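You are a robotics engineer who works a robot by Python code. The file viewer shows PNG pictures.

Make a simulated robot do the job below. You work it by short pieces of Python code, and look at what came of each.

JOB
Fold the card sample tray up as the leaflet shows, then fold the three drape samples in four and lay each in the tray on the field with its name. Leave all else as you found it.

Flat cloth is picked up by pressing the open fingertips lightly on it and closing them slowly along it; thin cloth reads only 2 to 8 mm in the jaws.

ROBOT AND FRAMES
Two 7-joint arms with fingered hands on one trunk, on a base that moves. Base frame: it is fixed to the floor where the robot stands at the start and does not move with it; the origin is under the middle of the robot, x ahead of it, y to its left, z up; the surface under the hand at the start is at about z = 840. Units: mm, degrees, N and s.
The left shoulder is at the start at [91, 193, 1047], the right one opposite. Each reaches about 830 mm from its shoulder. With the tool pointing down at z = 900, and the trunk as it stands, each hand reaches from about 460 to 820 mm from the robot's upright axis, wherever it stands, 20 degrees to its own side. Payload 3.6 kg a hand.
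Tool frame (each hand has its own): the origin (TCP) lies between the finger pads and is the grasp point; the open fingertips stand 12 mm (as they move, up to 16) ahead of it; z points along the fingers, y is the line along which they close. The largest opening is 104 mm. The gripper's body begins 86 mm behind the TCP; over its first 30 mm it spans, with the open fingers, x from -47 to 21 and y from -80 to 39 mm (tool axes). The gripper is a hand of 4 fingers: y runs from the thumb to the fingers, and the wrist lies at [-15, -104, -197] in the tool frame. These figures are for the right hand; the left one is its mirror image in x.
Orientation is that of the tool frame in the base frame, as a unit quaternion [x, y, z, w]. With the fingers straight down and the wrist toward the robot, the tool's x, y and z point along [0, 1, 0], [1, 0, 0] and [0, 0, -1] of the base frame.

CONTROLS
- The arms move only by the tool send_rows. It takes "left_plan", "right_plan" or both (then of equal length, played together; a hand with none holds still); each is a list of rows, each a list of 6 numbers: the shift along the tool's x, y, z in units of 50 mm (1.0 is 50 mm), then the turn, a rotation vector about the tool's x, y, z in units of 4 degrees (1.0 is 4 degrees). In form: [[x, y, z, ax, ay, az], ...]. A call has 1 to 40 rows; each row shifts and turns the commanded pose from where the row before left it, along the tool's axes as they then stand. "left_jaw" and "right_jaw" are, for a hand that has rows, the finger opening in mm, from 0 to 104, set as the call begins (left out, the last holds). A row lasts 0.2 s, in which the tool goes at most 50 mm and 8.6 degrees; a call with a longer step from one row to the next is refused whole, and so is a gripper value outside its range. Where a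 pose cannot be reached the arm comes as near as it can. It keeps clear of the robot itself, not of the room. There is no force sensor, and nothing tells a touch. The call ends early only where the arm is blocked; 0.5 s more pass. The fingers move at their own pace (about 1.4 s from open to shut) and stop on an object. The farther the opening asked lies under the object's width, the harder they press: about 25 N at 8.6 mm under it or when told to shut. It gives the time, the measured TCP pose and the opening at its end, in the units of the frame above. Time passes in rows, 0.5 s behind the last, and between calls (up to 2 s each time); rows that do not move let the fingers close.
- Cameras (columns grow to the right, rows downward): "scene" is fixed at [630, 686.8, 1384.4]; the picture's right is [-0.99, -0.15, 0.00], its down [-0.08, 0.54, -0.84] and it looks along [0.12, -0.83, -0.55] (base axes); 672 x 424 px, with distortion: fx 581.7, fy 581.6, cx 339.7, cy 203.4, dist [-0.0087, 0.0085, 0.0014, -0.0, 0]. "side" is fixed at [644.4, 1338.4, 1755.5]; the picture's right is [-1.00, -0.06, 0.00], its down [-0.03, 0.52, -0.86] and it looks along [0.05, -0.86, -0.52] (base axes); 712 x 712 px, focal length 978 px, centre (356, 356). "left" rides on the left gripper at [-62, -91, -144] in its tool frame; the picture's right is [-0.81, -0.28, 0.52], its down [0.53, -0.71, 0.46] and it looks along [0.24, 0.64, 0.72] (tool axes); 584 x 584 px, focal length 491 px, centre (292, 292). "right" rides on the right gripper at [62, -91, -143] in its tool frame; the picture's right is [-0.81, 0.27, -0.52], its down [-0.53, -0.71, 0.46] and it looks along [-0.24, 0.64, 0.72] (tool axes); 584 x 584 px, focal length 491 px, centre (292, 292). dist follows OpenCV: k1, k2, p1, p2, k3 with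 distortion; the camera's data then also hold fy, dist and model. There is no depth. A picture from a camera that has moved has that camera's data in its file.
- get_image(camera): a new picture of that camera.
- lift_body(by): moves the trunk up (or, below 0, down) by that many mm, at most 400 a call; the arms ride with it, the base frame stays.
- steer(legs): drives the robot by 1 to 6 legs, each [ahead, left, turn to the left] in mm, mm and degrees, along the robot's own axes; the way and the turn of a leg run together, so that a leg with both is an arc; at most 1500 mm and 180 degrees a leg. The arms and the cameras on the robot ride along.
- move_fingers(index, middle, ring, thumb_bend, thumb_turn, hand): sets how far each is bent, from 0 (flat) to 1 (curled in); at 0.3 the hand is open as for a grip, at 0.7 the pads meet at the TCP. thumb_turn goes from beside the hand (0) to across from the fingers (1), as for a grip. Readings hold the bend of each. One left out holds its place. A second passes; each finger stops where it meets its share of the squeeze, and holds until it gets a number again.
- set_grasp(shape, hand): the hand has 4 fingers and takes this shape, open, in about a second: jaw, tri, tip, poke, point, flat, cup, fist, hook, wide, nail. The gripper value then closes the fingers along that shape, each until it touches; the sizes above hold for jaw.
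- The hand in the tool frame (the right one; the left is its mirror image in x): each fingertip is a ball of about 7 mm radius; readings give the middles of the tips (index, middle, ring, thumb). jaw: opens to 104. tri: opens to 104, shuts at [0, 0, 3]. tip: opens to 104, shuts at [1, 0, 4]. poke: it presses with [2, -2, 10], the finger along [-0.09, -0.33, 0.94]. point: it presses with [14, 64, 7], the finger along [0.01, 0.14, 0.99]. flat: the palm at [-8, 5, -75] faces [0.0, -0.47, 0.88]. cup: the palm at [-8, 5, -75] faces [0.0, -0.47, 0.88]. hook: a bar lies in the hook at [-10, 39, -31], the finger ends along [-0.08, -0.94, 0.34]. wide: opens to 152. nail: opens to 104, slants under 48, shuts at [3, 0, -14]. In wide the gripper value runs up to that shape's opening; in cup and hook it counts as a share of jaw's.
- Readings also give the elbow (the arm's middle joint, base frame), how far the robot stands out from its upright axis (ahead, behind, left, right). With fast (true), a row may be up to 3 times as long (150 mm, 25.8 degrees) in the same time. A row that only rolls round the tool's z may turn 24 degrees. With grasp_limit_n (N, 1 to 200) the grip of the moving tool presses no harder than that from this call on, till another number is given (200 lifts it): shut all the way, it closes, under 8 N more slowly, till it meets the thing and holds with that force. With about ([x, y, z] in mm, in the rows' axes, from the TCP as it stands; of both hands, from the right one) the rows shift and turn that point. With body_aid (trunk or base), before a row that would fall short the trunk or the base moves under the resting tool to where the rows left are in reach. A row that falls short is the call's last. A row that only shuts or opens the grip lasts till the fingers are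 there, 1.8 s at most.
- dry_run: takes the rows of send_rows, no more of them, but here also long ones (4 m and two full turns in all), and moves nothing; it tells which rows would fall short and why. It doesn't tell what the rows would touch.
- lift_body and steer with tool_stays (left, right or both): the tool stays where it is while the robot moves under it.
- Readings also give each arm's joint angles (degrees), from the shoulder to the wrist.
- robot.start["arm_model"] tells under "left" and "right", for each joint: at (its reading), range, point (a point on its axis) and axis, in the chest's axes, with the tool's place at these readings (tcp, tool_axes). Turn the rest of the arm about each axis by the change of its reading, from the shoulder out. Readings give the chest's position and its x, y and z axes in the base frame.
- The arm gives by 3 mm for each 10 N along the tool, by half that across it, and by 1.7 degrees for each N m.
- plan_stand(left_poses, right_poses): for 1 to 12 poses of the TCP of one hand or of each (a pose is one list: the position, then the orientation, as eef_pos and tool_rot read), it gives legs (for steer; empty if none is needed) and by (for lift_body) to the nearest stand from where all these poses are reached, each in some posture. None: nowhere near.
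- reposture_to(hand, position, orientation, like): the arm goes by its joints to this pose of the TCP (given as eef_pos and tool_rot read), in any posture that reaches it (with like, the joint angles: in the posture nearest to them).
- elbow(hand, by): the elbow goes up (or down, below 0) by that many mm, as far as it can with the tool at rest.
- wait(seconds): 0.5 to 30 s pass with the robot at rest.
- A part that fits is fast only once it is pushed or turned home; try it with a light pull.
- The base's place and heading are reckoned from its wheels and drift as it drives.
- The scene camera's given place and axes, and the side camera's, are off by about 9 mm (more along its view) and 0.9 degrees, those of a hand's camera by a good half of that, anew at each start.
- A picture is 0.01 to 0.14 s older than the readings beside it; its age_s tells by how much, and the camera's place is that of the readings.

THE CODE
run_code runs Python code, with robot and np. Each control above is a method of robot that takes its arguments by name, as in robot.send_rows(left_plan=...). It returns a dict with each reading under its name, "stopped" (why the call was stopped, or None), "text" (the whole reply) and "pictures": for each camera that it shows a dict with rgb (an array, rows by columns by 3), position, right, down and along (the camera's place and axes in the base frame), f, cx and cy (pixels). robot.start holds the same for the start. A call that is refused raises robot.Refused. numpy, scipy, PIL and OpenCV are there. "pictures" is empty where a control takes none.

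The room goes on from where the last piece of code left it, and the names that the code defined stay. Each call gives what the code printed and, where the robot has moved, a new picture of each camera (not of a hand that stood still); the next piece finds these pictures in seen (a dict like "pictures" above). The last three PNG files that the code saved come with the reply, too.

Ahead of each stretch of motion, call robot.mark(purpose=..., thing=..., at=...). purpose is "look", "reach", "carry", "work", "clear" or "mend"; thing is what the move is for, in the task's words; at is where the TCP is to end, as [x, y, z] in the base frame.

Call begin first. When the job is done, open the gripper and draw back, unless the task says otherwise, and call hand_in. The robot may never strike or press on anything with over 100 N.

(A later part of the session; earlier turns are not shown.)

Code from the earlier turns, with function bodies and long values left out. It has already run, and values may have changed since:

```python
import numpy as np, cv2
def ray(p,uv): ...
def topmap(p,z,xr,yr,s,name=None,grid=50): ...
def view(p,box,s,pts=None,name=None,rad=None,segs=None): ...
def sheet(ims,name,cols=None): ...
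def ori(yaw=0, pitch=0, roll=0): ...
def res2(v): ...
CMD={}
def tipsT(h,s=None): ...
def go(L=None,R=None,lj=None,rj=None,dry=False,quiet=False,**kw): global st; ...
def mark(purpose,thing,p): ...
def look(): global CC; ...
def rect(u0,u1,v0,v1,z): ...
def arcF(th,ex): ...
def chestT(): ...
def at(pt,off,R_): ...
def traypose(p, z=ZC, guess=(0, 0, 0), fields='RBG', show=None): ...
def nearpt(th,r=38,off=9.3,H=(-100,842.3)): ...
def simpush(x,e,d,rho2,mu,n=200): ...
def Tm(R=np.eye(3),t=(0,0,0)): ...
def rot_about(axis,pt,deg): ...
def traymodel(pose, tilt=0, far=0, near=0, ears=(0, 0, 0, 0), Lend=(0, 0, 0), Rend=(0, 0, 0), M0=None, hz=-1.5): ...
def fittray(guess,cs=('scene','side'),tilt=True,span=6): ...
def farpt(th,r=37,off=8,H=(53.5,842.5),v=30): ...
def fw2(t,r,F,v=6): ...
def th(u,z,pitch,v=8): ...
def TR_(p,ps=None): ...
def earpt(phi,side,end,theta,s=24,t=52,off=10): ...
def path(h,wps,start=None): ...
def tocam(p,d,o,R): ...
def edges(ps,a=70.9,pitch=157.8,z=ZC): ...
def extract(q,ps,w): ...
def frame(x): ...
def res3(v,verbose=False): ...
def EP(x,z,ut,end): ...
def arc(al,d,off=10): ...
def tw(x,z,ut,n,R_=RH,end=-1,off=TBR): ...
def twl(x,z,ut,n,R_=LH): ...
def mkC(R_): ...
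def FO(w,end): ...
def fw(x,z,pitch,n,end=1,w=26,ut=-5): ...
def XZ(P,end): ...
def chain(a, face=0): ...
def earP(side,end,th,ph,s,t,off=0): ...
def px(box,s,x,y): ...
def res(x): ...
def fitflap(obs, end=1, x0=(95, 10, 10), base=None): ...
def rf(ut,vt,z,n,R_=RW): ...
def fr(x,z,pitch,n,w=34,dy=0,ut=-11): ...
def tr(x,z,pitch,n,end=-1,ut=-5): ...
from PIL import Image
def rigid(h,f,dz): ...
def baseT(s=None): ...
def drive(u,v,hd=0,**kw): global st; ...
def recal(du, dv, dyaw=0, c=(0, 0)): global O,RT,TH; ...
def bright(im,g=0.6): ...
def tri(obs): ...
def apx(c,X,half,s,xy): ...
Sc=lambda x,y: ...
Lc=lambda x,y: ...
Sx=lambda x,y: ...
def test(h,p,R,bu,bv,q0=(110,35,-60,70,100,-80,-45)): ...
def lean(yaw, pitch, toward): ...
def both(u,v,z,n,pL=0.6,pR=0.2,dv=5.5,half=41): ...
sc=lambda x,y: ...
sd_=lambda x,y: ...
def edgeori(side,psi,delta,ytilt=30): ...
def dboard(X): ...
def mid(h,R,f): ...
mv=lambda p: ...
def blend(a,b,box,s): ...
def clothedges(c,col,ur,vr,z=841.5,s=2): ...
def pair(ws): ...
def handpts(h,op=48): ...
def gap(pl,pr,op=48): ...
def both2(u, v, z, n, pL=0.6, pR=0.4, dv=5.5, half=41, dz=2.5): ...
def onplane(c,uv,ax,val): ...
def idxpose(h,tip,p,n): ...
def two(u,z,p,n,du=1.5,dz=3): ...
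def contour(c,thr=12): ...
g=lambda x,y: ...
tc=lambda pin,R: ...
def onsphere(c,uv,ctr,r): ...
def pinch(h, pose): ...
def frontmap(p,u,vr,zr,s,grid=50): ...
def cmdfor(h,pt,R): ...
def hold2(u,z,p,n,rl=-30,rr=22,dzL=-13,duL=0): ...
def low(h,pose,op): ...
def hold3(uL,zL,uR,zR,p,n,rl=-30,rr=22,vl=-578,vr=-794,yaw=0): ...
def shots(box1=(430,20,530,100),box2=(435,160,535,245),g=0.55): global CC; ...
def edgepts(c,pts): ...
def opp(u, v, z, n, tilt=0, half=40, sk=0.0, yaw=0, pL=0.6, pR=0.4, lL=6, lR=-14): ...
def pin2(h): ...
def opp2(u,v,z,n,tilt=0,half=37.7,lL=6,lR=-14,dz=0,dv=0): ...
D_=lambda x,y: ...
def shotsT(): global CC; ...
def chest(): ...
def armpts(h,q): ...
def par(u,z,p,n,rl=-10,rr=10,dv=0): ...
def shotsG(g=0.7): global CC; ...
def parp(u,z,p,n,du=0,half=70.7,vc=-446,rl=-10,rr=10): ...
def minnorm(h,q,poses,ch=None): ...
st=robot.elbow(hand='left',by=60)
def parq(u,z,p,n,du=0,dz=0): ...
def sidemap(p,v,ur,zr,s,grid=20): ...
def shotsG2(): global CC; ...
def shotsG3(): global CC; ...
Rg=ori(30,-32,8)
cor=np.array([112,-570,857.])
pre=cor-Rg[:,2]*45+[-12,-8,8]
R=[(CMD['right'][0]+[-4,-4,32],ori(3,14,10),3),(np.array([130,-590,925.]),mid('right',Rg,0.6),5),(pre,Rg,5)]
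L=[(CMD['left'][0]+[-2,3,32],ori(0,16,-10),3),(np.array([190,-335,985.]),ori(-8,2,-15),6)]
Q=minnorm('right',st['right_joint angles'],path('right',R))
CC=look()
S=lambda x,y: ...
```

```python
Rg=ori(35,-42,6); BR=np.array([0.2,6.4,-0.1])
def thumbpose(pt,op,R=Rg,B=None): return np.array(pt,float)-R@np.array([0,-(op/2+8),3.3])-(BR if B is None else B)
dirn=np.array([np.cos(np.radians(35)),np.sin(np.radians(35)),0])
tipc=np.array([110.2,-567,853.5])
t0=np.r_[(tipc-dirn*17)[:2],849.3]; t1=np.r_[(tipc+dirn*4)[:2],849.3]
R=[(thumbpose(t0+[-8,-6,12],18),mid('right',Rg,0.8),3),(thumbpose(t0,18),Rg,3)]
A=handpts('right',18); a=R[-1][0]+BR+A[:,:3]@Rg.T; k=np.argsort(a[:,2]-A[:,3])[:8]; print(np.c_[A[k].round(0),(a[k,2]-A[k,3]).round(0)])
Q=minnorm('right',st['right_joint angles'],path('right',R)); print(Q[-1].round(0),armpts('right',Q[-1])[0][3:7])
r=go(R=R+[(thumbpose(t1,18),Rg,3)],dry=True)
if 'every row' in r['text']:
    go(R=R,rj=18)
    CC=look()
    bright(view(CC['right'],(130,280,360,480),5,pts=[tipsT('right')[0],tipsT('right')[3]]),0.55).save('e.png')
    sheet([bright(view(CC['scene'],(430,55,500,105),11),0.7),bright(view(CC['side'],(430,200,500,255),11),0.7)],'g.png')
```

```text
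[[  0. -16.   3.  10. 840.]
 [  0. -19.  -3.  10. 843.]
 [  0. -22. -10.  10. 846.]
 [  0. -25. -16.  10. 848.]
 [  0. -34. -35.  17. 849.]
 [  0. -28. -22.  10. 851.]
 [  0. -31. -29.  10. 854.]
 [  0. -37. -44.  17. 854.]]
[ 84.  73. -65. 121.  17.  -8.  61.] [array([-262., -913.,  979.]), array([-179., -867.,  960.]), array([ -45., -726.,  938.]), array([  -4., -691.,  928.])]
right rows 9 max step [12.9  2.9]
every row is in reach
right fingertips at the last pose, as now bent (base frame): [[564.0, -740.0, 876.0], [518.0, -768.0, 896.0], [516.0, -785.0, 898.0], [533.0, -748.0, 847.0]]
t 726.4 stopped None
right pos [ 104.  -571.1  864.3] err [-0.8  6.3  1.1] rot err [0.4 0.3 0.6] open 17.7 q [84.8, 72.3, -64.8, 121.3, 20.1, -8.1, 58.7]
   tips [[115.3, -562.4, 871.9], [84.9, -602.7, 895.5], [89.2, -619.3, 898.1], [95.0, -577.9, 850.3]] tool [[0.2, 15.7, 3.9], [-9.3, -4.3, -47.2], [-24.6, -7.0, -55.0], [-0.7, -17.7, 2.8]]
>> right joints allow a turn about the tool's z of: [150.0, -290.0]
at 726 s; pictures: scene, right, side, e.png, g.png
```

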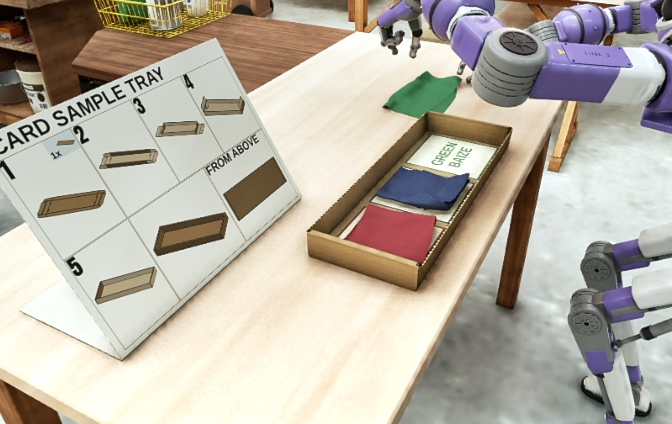

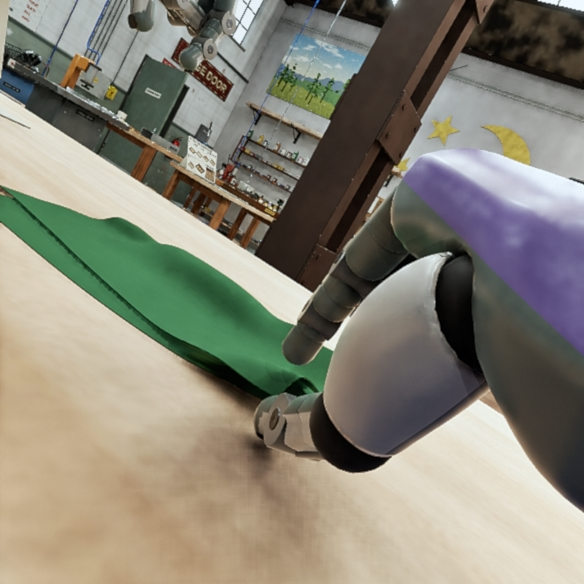

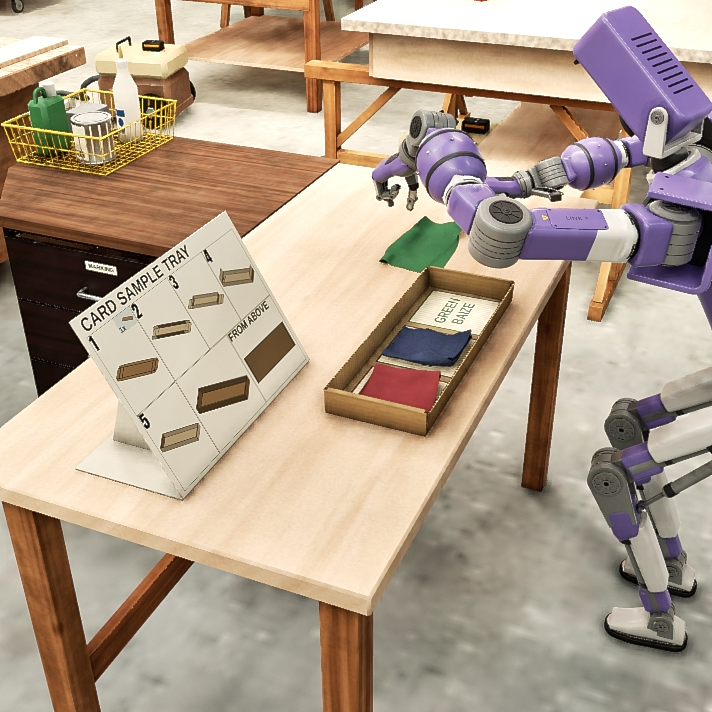

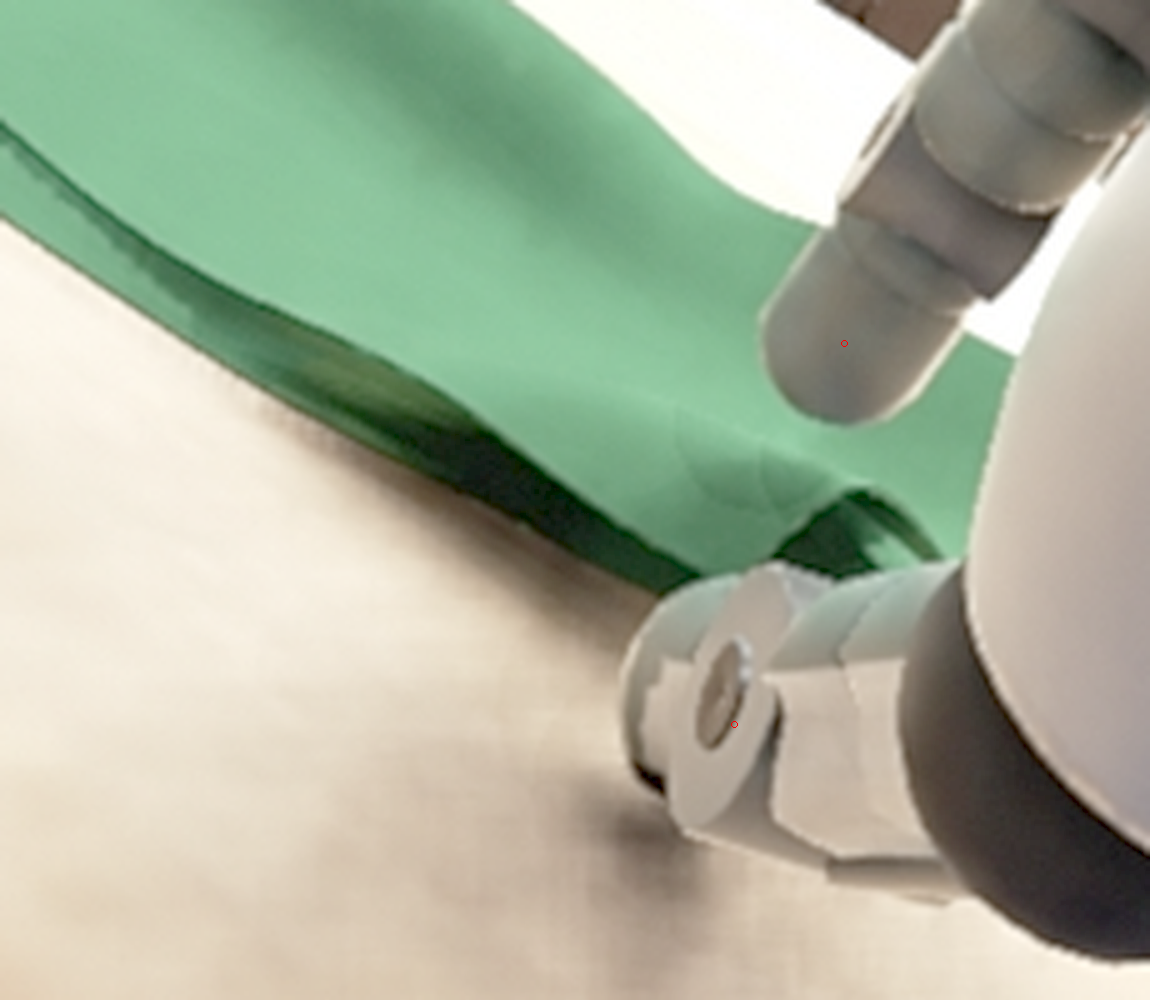

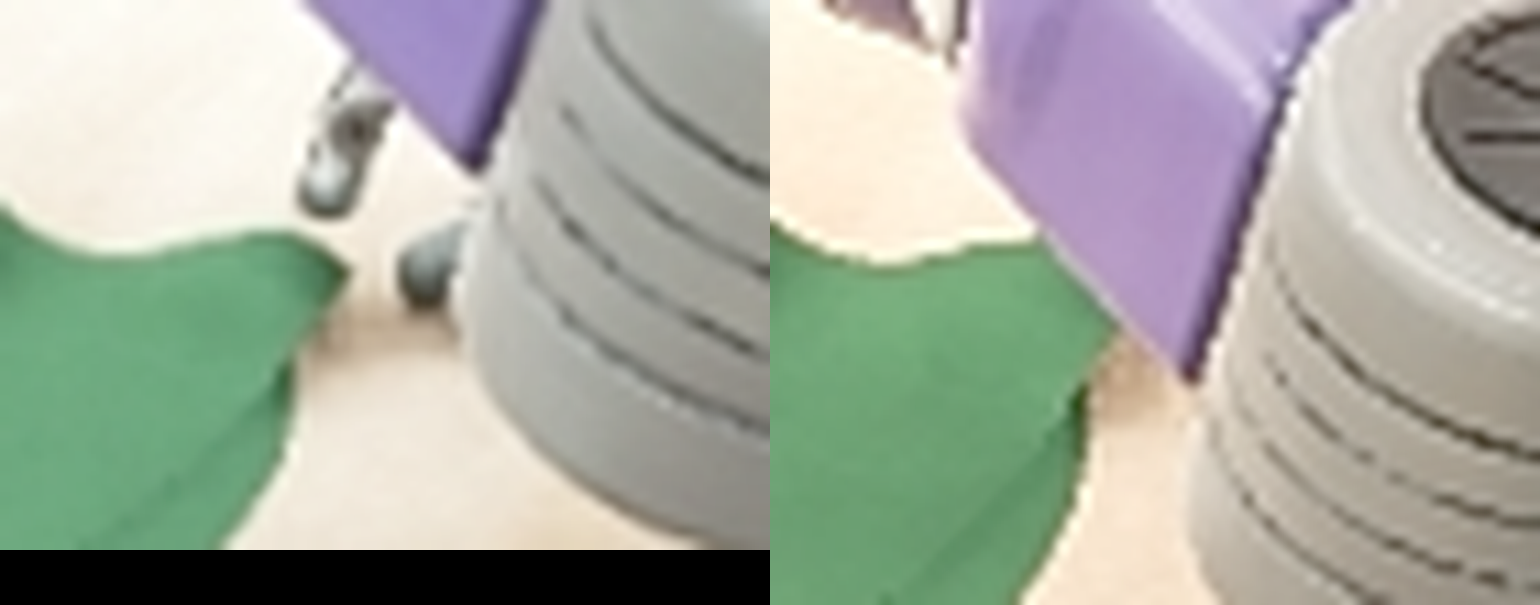

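```python
th=np.array(tipsT('right')[3]); c0=CMD['right'][0]
R=[(c0+np.array([109,-580,848.4])-th,None,2),(c0+np.array([114.5,-563.5,848.4])-th,None,3)]
go(R=R)
CC=look()
bright(view(CC['right'],(130,280,360,480),5,pts=[tipsT('right')[0],tipsT('right')[3]]),0.55).save('e.png')
sheet([bright(view(CC['scene'],(430,55,500,105),11),0.7),bright(view(CC['side'],(430,200,500,255),11),0.7)],'g.png')
```

```text
t 727.8 stopped None
right pos [ 123.4 -555.9  861.5] err [-0.9  7.2  0.2] rot err [0.4 0.  0.8] open 18.0 q [88.4, 67.7, -67.5, 118.0, 21.4, -9.6, 56.8]
   tips [[134.6, -547.1, 869.2], [104.1, -587.5, 892.6], [108.5, -604.1, 895.2], [114.5, -562.7, 847.5]] tool [[0.2, 15.7, 3.9], [-9.3, -4.3, -47.2], [-24.6, -7.0, -55.0], [-0.7, -17.7, 2.8]]
>> right joints allow a turn about the tool's z of: [150.0, -290.0]
at 728 s; pictures: scene, right, side, e.png, g.png
```

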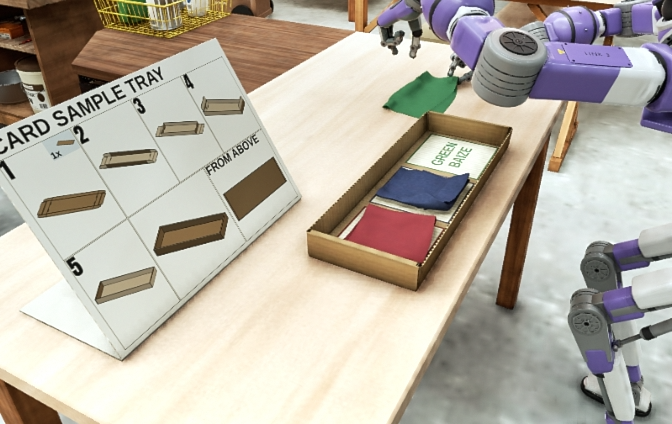

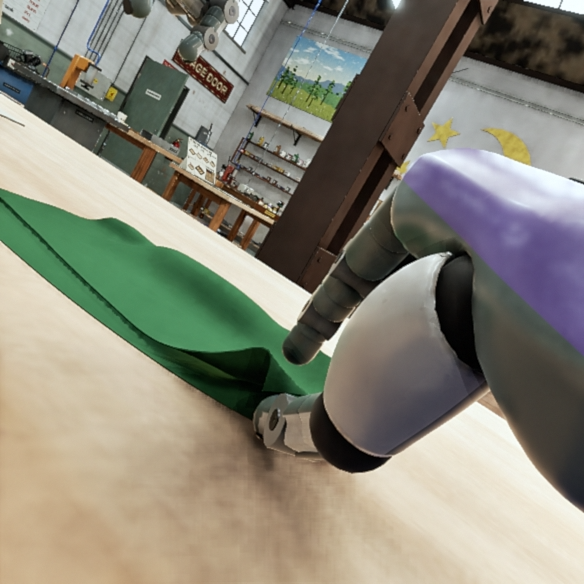

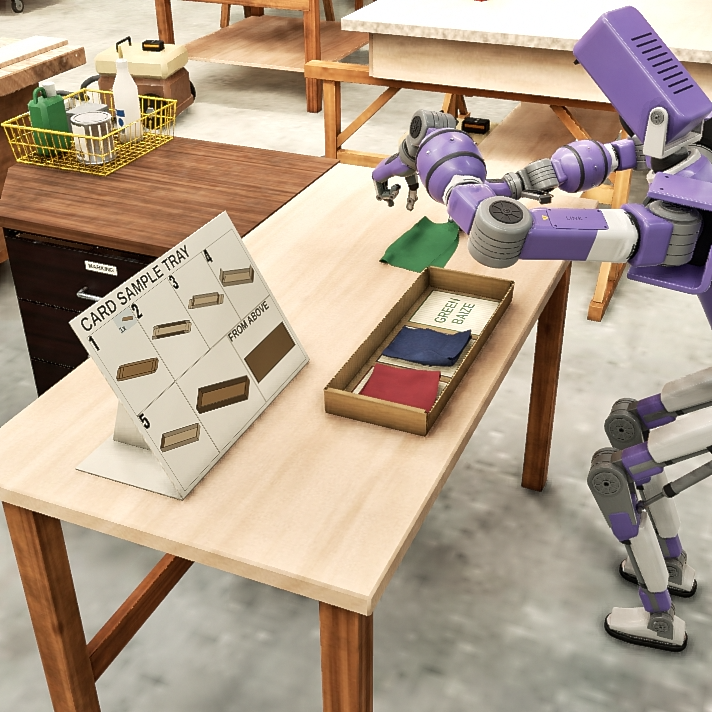

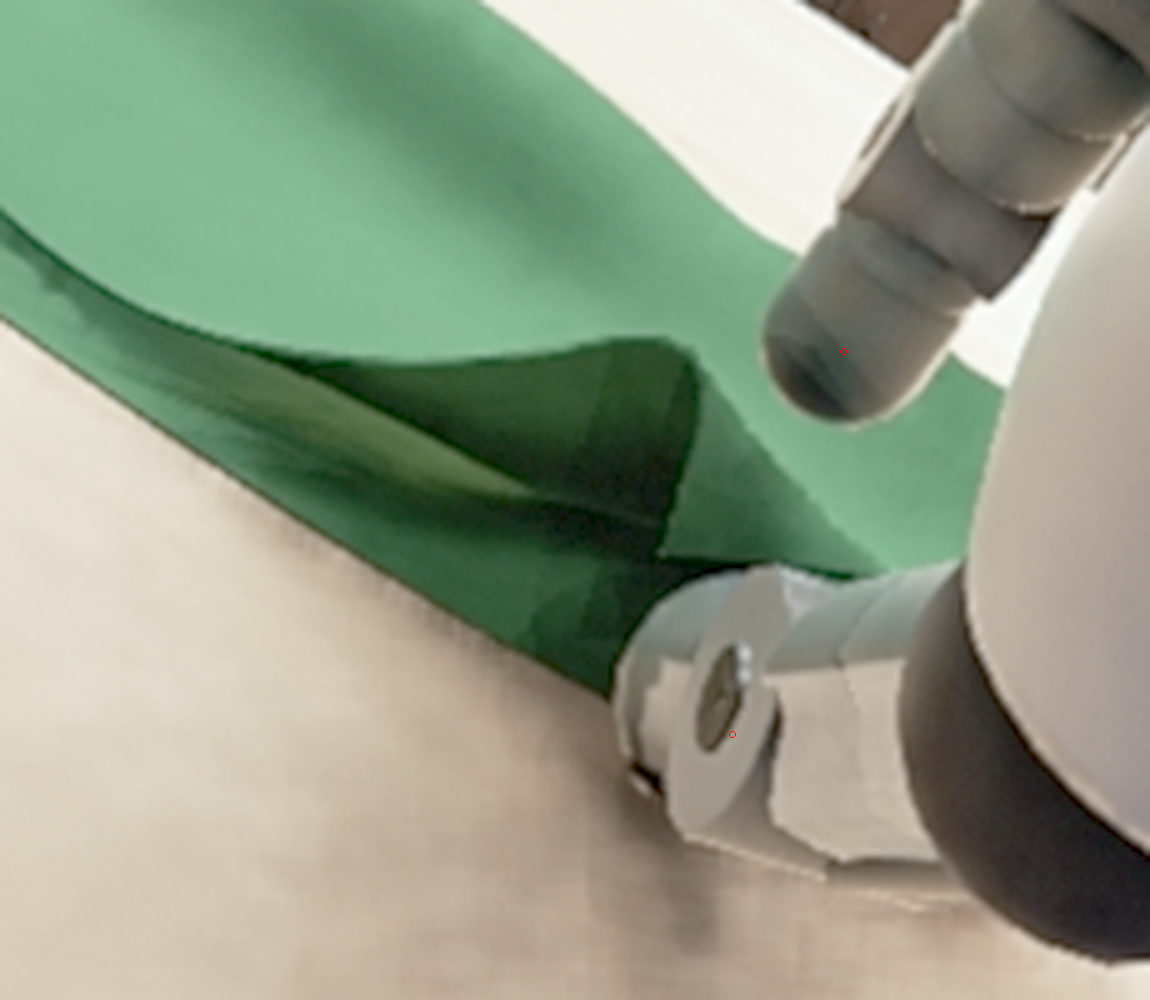

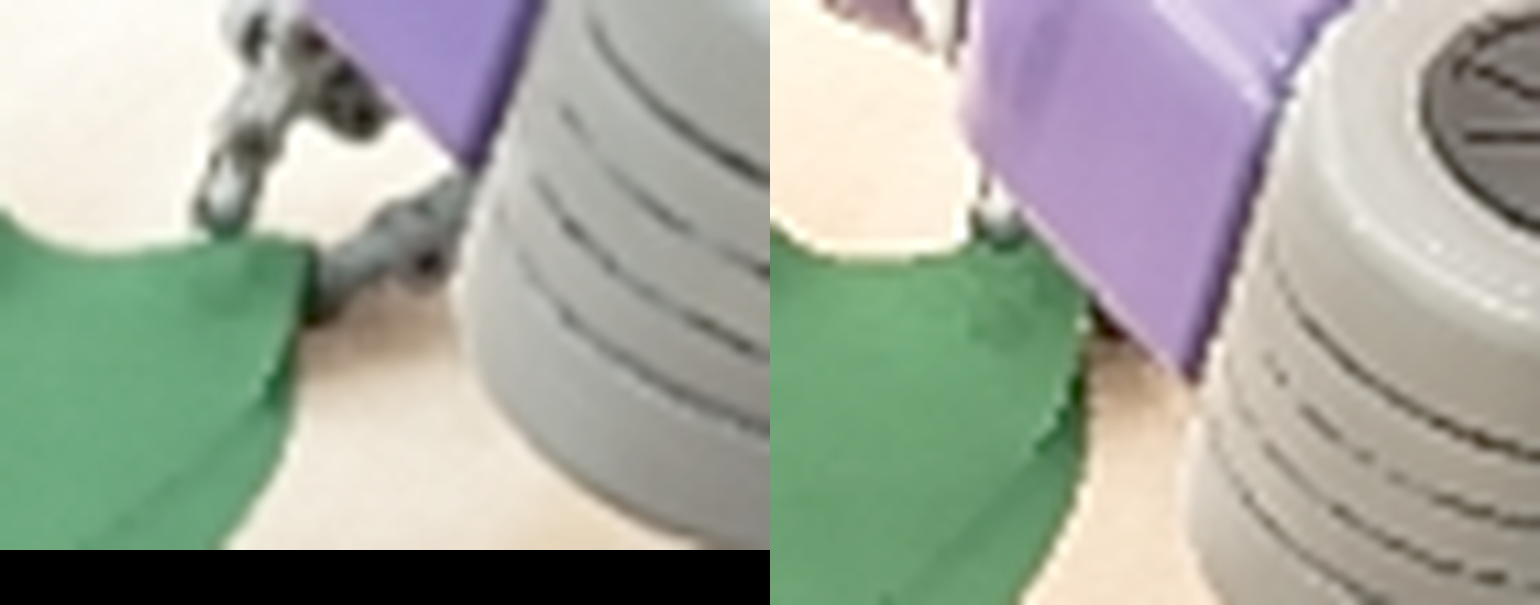

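```python
c=CC['right']; print(c['position'])
for nm,uv in (('tip',(262,391)),('peak',(266,348)),('rightedge',(305,394)),('edge mid',(215,352)),('hump',(220,374))):
    d=ray(c,np.array(uv,float)); P=[c['position']+t*d for t in (165,175,185,195,205)]
    print(nm,[p.round(0).tolist() for p in P])
P=[c['position']+t*ray(c,np.array(uv,float)) for uv in((262,391),(266,348)) for t in (170,180,190,200)]
sheet([bright(view(CC['scene'],(440,65,475,100),24,pts=P+[tipsT('right')[0],tipsT('right')[3]]),0.6),bright(view(CC['side'],(440,212,475,247),24,pts=P+[tipsT('right')[0],tipsT('right')[3]]),0.6)],'g.png')
```

```text
[ -39.93588595 -618.4352284   911.56788061]
tip [[103.0, -556.0, 858.0], [112.0, -552.0, 855.0], [121.0, -549.0, 852.0], [129.0, -545.0, 849.0], [138.0, -541.0, 845.0]]
peak [[104.0, -549.0, 871.0], [113.0, -545.0, 868.0], [122.0, -541.0, 866.0], [130.0, -537.0, 863.0], [139.0, -532.0, 861.0]]
rightedge [[110.0, -567.0, 865.0], [119.0, -564.0, 862.0], [128.0, -561.0, 859.0], [137.0, -558.0, 856.0], [146.0, -555.0, 853.0]]
edge mid [[95.0, -538.0, 862.0], [103.0, -533.0, 859.0], [112.0, -528.0, 856.0], [120.0, -524.0, 853.0], [128.0, -519.0, 850.0]]
hump [[96.0, -543.0, 856.0], [104.0, -539.0, 853.0], [113.0, -534.0, 850.0], [121.0, -530.0, 846.0], [129.0, -525.0, 843.0]]
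at 728 s; pictures: g.png
```

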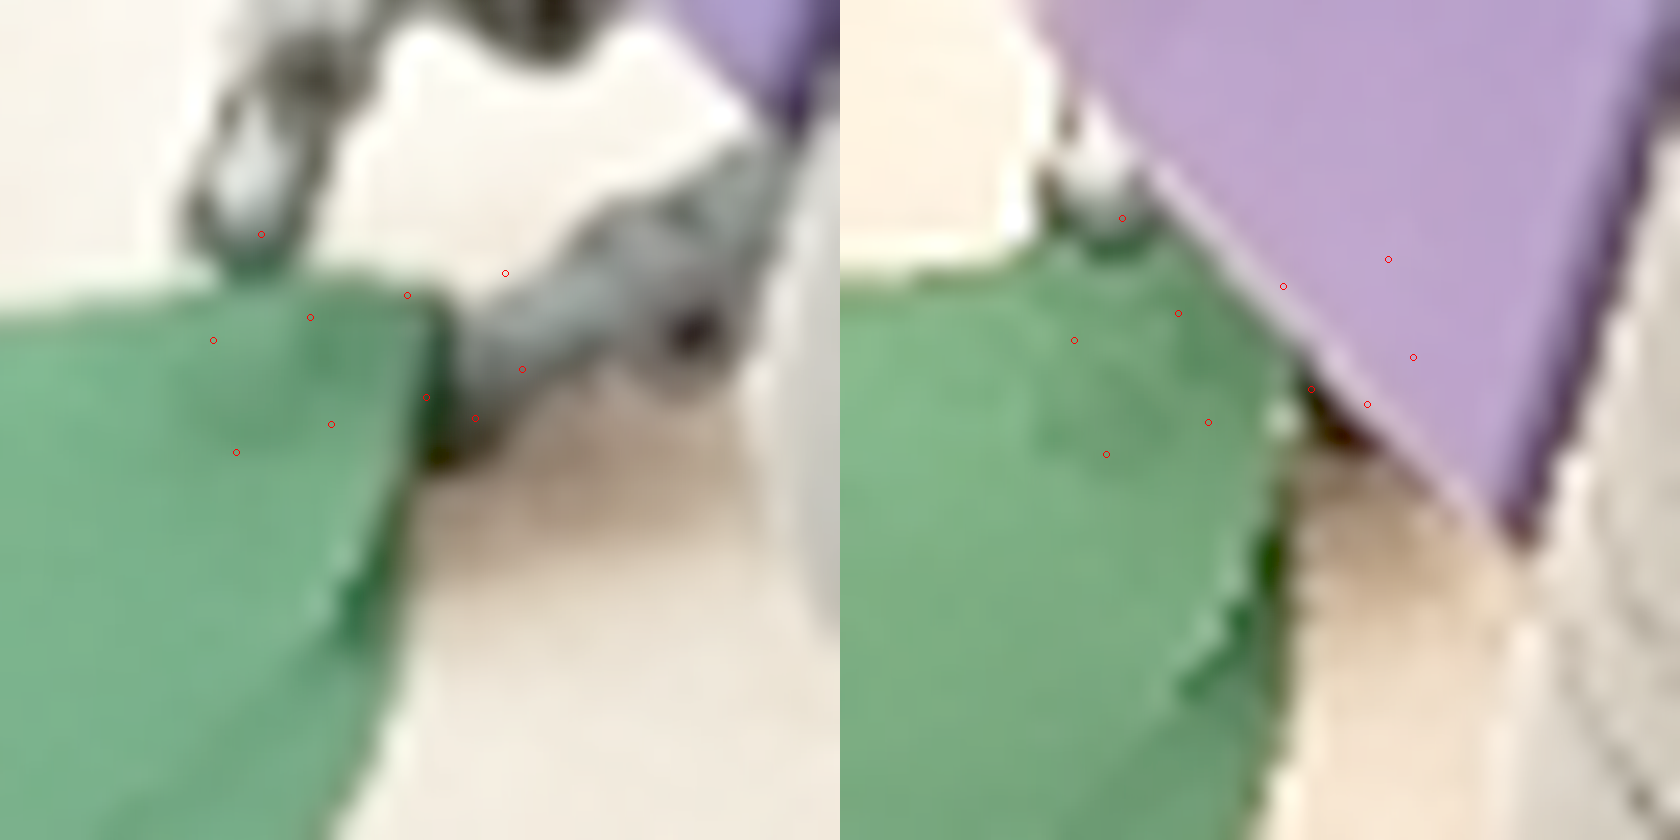

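```python
c0=CMD['right'][0]
go(R=[(c0+[-2.5,3,2.5],None,2),(None,None,4)],rj=0,grasp_limit_n=4)
CC=look()
bright(view(CC['right'],(130,280,360,480),5,pts=[tipsT('right')[0],tipsT('right')[3]]),0.55).save('e.png')
sheet([bright(view(CC['scene'],(430,55,500,105),11),0.7),bright(view(CC['side'],(430,200,500,255),11),0.7)],'g.png')
```

```text
t 729.5 stopped None
right pos [ 123.  -552.8  864.2] err [1.2 7.2 0.4] rot err [0.4 0.  0.8] open 0.1 q [87.9, 67.7, -66.9, 118.8, 21.2, -10.4, 57.0]
   tips [[127.9, -546.3, 864.8], [101.5, -585.8, 900.0], [106.6, -603.0, 900.6], [120.1, -555.1, 855.4]] tool [[1.9, 6.1, 5.0], [-8.5, -3.1, -52.4], [-24.9, -7.0, -58.7], [-0.6, -8.7, 4.0]]
>> right joints allow a turn about the tool's z of: [150.0, -290.0]
at 732 s; pictures: scene, right, side, e.png, g.png
```

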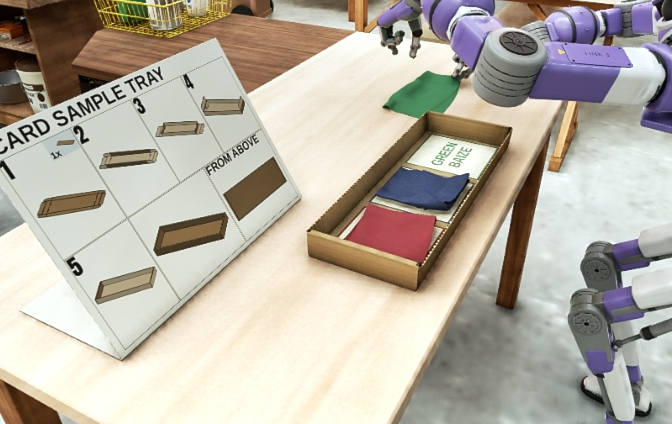

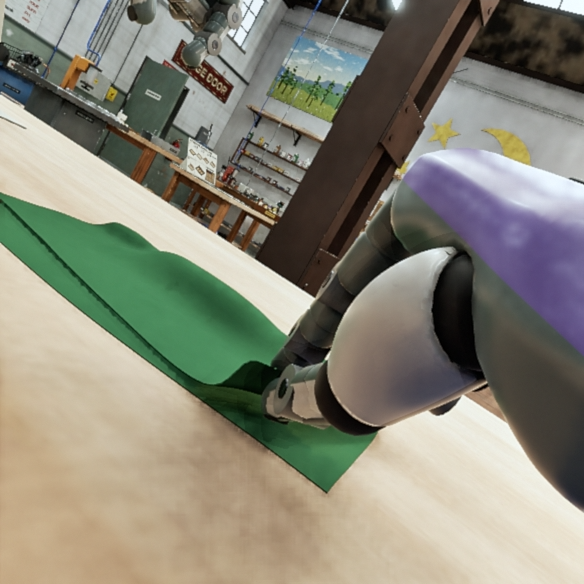

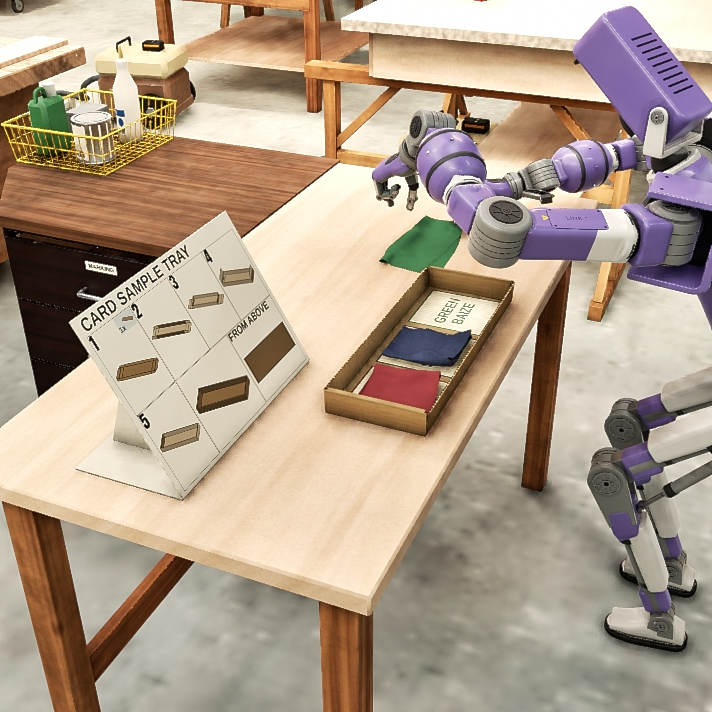

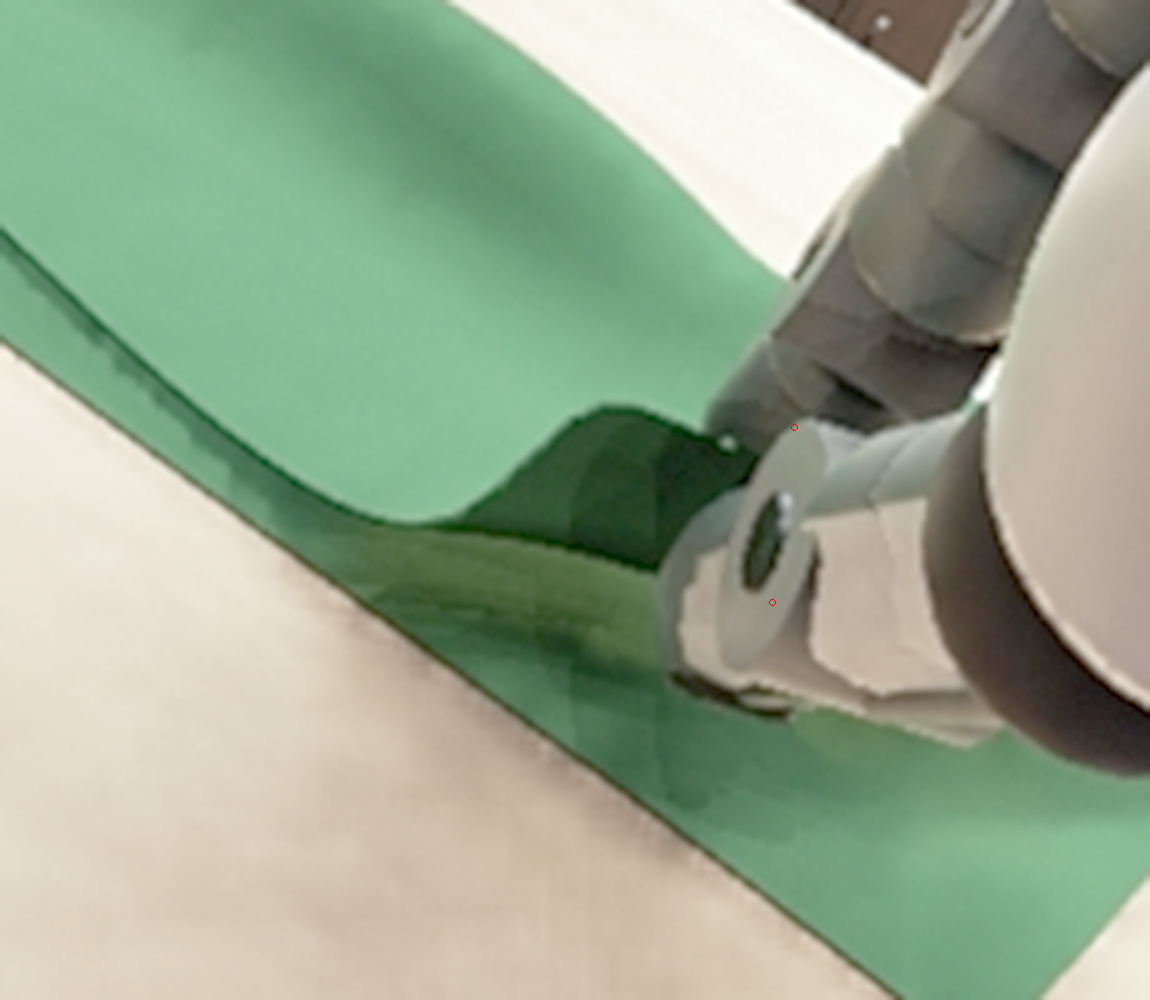

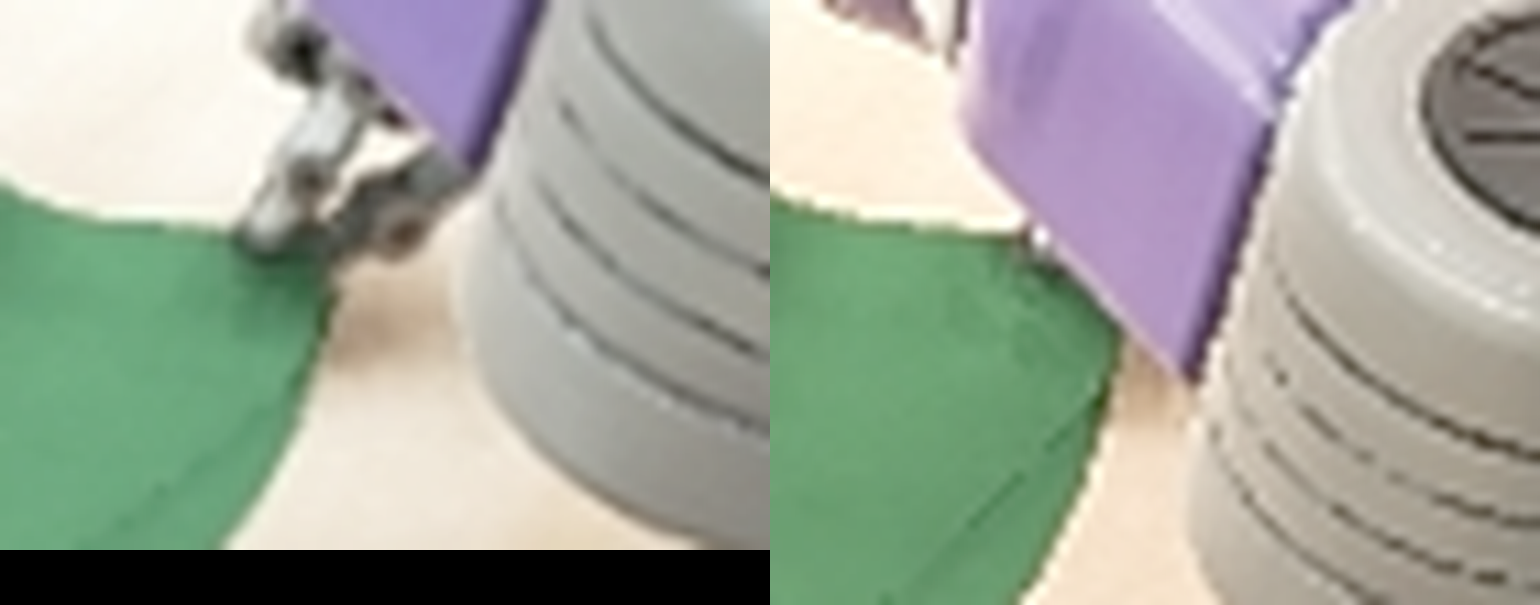

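```python
RRh=ori(0,-28,18); RLg=edgeori('left',-10,35,5)
print(RLg.round(2))
R=[(CMD['right'][0]+[6,0,35],mid('right',RRh,0.1),3),(np.array([150,-545,990.]),mid('right',RRh,0.45),5),(np.array([160,-530,1085.]),mid('right',RRh,0.85),5),(np.array([160,-525,1128.]),RRh,4)]
L=[(np.array([165,-345,965.]),mid('left',RLg,0.5),8),(np.array([150,-375,935.]),RLg,9)]
PL=path('left',L);PR=path('right',R); print([int(gap(a,b,40)) for a,b in zip(PL,PR)]); print(low('left',PL[-1],40))
for h,PP in(('left',PL),('right',PR)):
    Q=minnorm(h,st[h+'_joint angles'],PP); print(h,Q[-1].round(0),armpts(h,Q[-1])[0][3:7])
r=go(L=L,R=R,dry=True)
```

```text
[[-0.02  0.99 -0.13]
 [ 0.58 -0.09 -0.81]
 [-0.82 -0.09 -0.57]]
[212, 208, 202, 196, 188, 180, 175, 174, 175, 179, 181, 184, 189, 194, 200, 206, 212]
(921.4, array([-0., 27.,  4.,  9.]))
left [107.  51. -65. 101.  91. -43.  60.] [array([-145.,  -12.,  990.]), array([ -61.,  -58., 1004.]), array([  71., -197., 1045.]), array([  98., -235., 1017.])]
right [135.  46. -64. 110.  57. -74.  66.] [array([-125., -827., 1097.]), array([ -74., -764., 1149.]), array([ -18., -600., 1240.]), array([  31., -587., 1219.])]
left rows 17 max step [5.8 2.5]
right rows 17 max step [21.2  2.6]
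every row is in reach
left fingertips at the last pose, as now bent (base frame): [[647.0, -593.0, 928.0], [645.0, -541.0, 952.0], [649.0, -524.0, 944.0], [608.0, -574.0, 932.0]]
right fingertips at the last pose, as now bent (base frame): [[603.0, -720.0, 1128.0], [563.0, -737.0, 1172.0], [554.0, -752.0, 1172.0], [591.0, -718.0, 1122.0]]
at 732 s; pictures: scene, side
```

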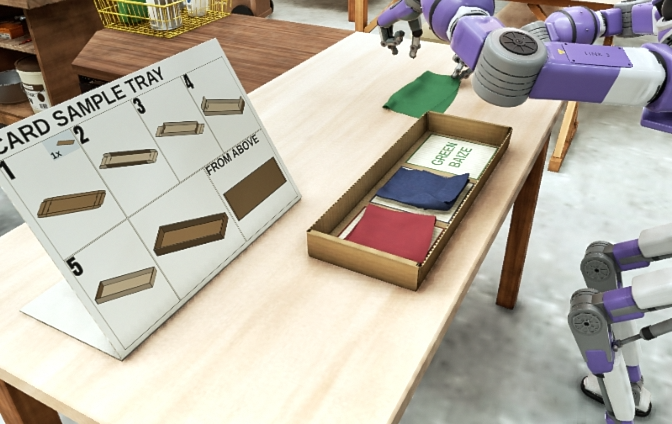

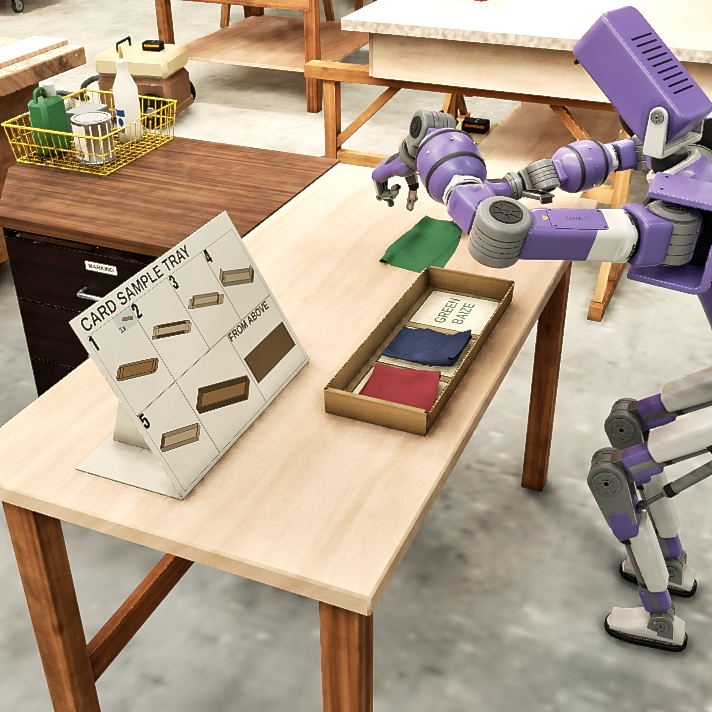

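```python
mark('mend','green sample',R[-1][0])
go(L=L,R=R,lj=40)
CC=look()
sheet([bright(view(CC['scene'],(380,0,490,125),7),0.7),bright(view(CC['side'],(375,110,495,280),5.2),0.7)],'e.png')
sheet([bright(Image.fromarray(CC[k]['rgb']).resize((876,876),Image.LANCZOS),0.7) for k in('left','right')],'g.png')
```

```text
t 735.9 stopped None
left pos [ 142.9 -376.7  933.9] err [-7.1 -1.7 -1.1] rot err [ 0.2 -0.5  0.5] open 38.0 q [107.4, 52.2, -66.7, 103.1, 89.1, -41.7, 61.7]
   tips [[169.4, -382.3, 929.3], [144.1, -333.9, 954.6], [142.1, -316.1, 945.8], [115.2, -377.6, 933.7]] tool [[0.1, 27.2, 4.2], [8.0, -4.0, -46.7], [25.5, -6.8, -55.9], [0.1, -27.4, 4.0]]
right pos [ 159.2 -519.4 1129.7] err [-0.8  5.6  1.7] rot err [ 0.4 -0.1  0.6] open 0.1 q [137.1, 45.9, -66.5, 110.2, 58.2, -71.9, 67.7]
   tips [[166.5, -515.9, 1128.9], [133.3, -545.1, 1171.4], [131.0, -563.0, 1171.5], [153.4, -518.7, 1122.1]] tool [[1.9, 6.1, 5.0], [-8.7, -3.4, -54.6], [-25.3, -5.5, -61.5], [-0.6, -8.7, 4.0]]
>> left joints allow a turn about the tool's z of: [120.0, -130.0]
>> right joints allow a turn about the tool's z of: [150.0, -150.0]
at 738 s; pictures: scene, right, left, side, e.png, g.png
```

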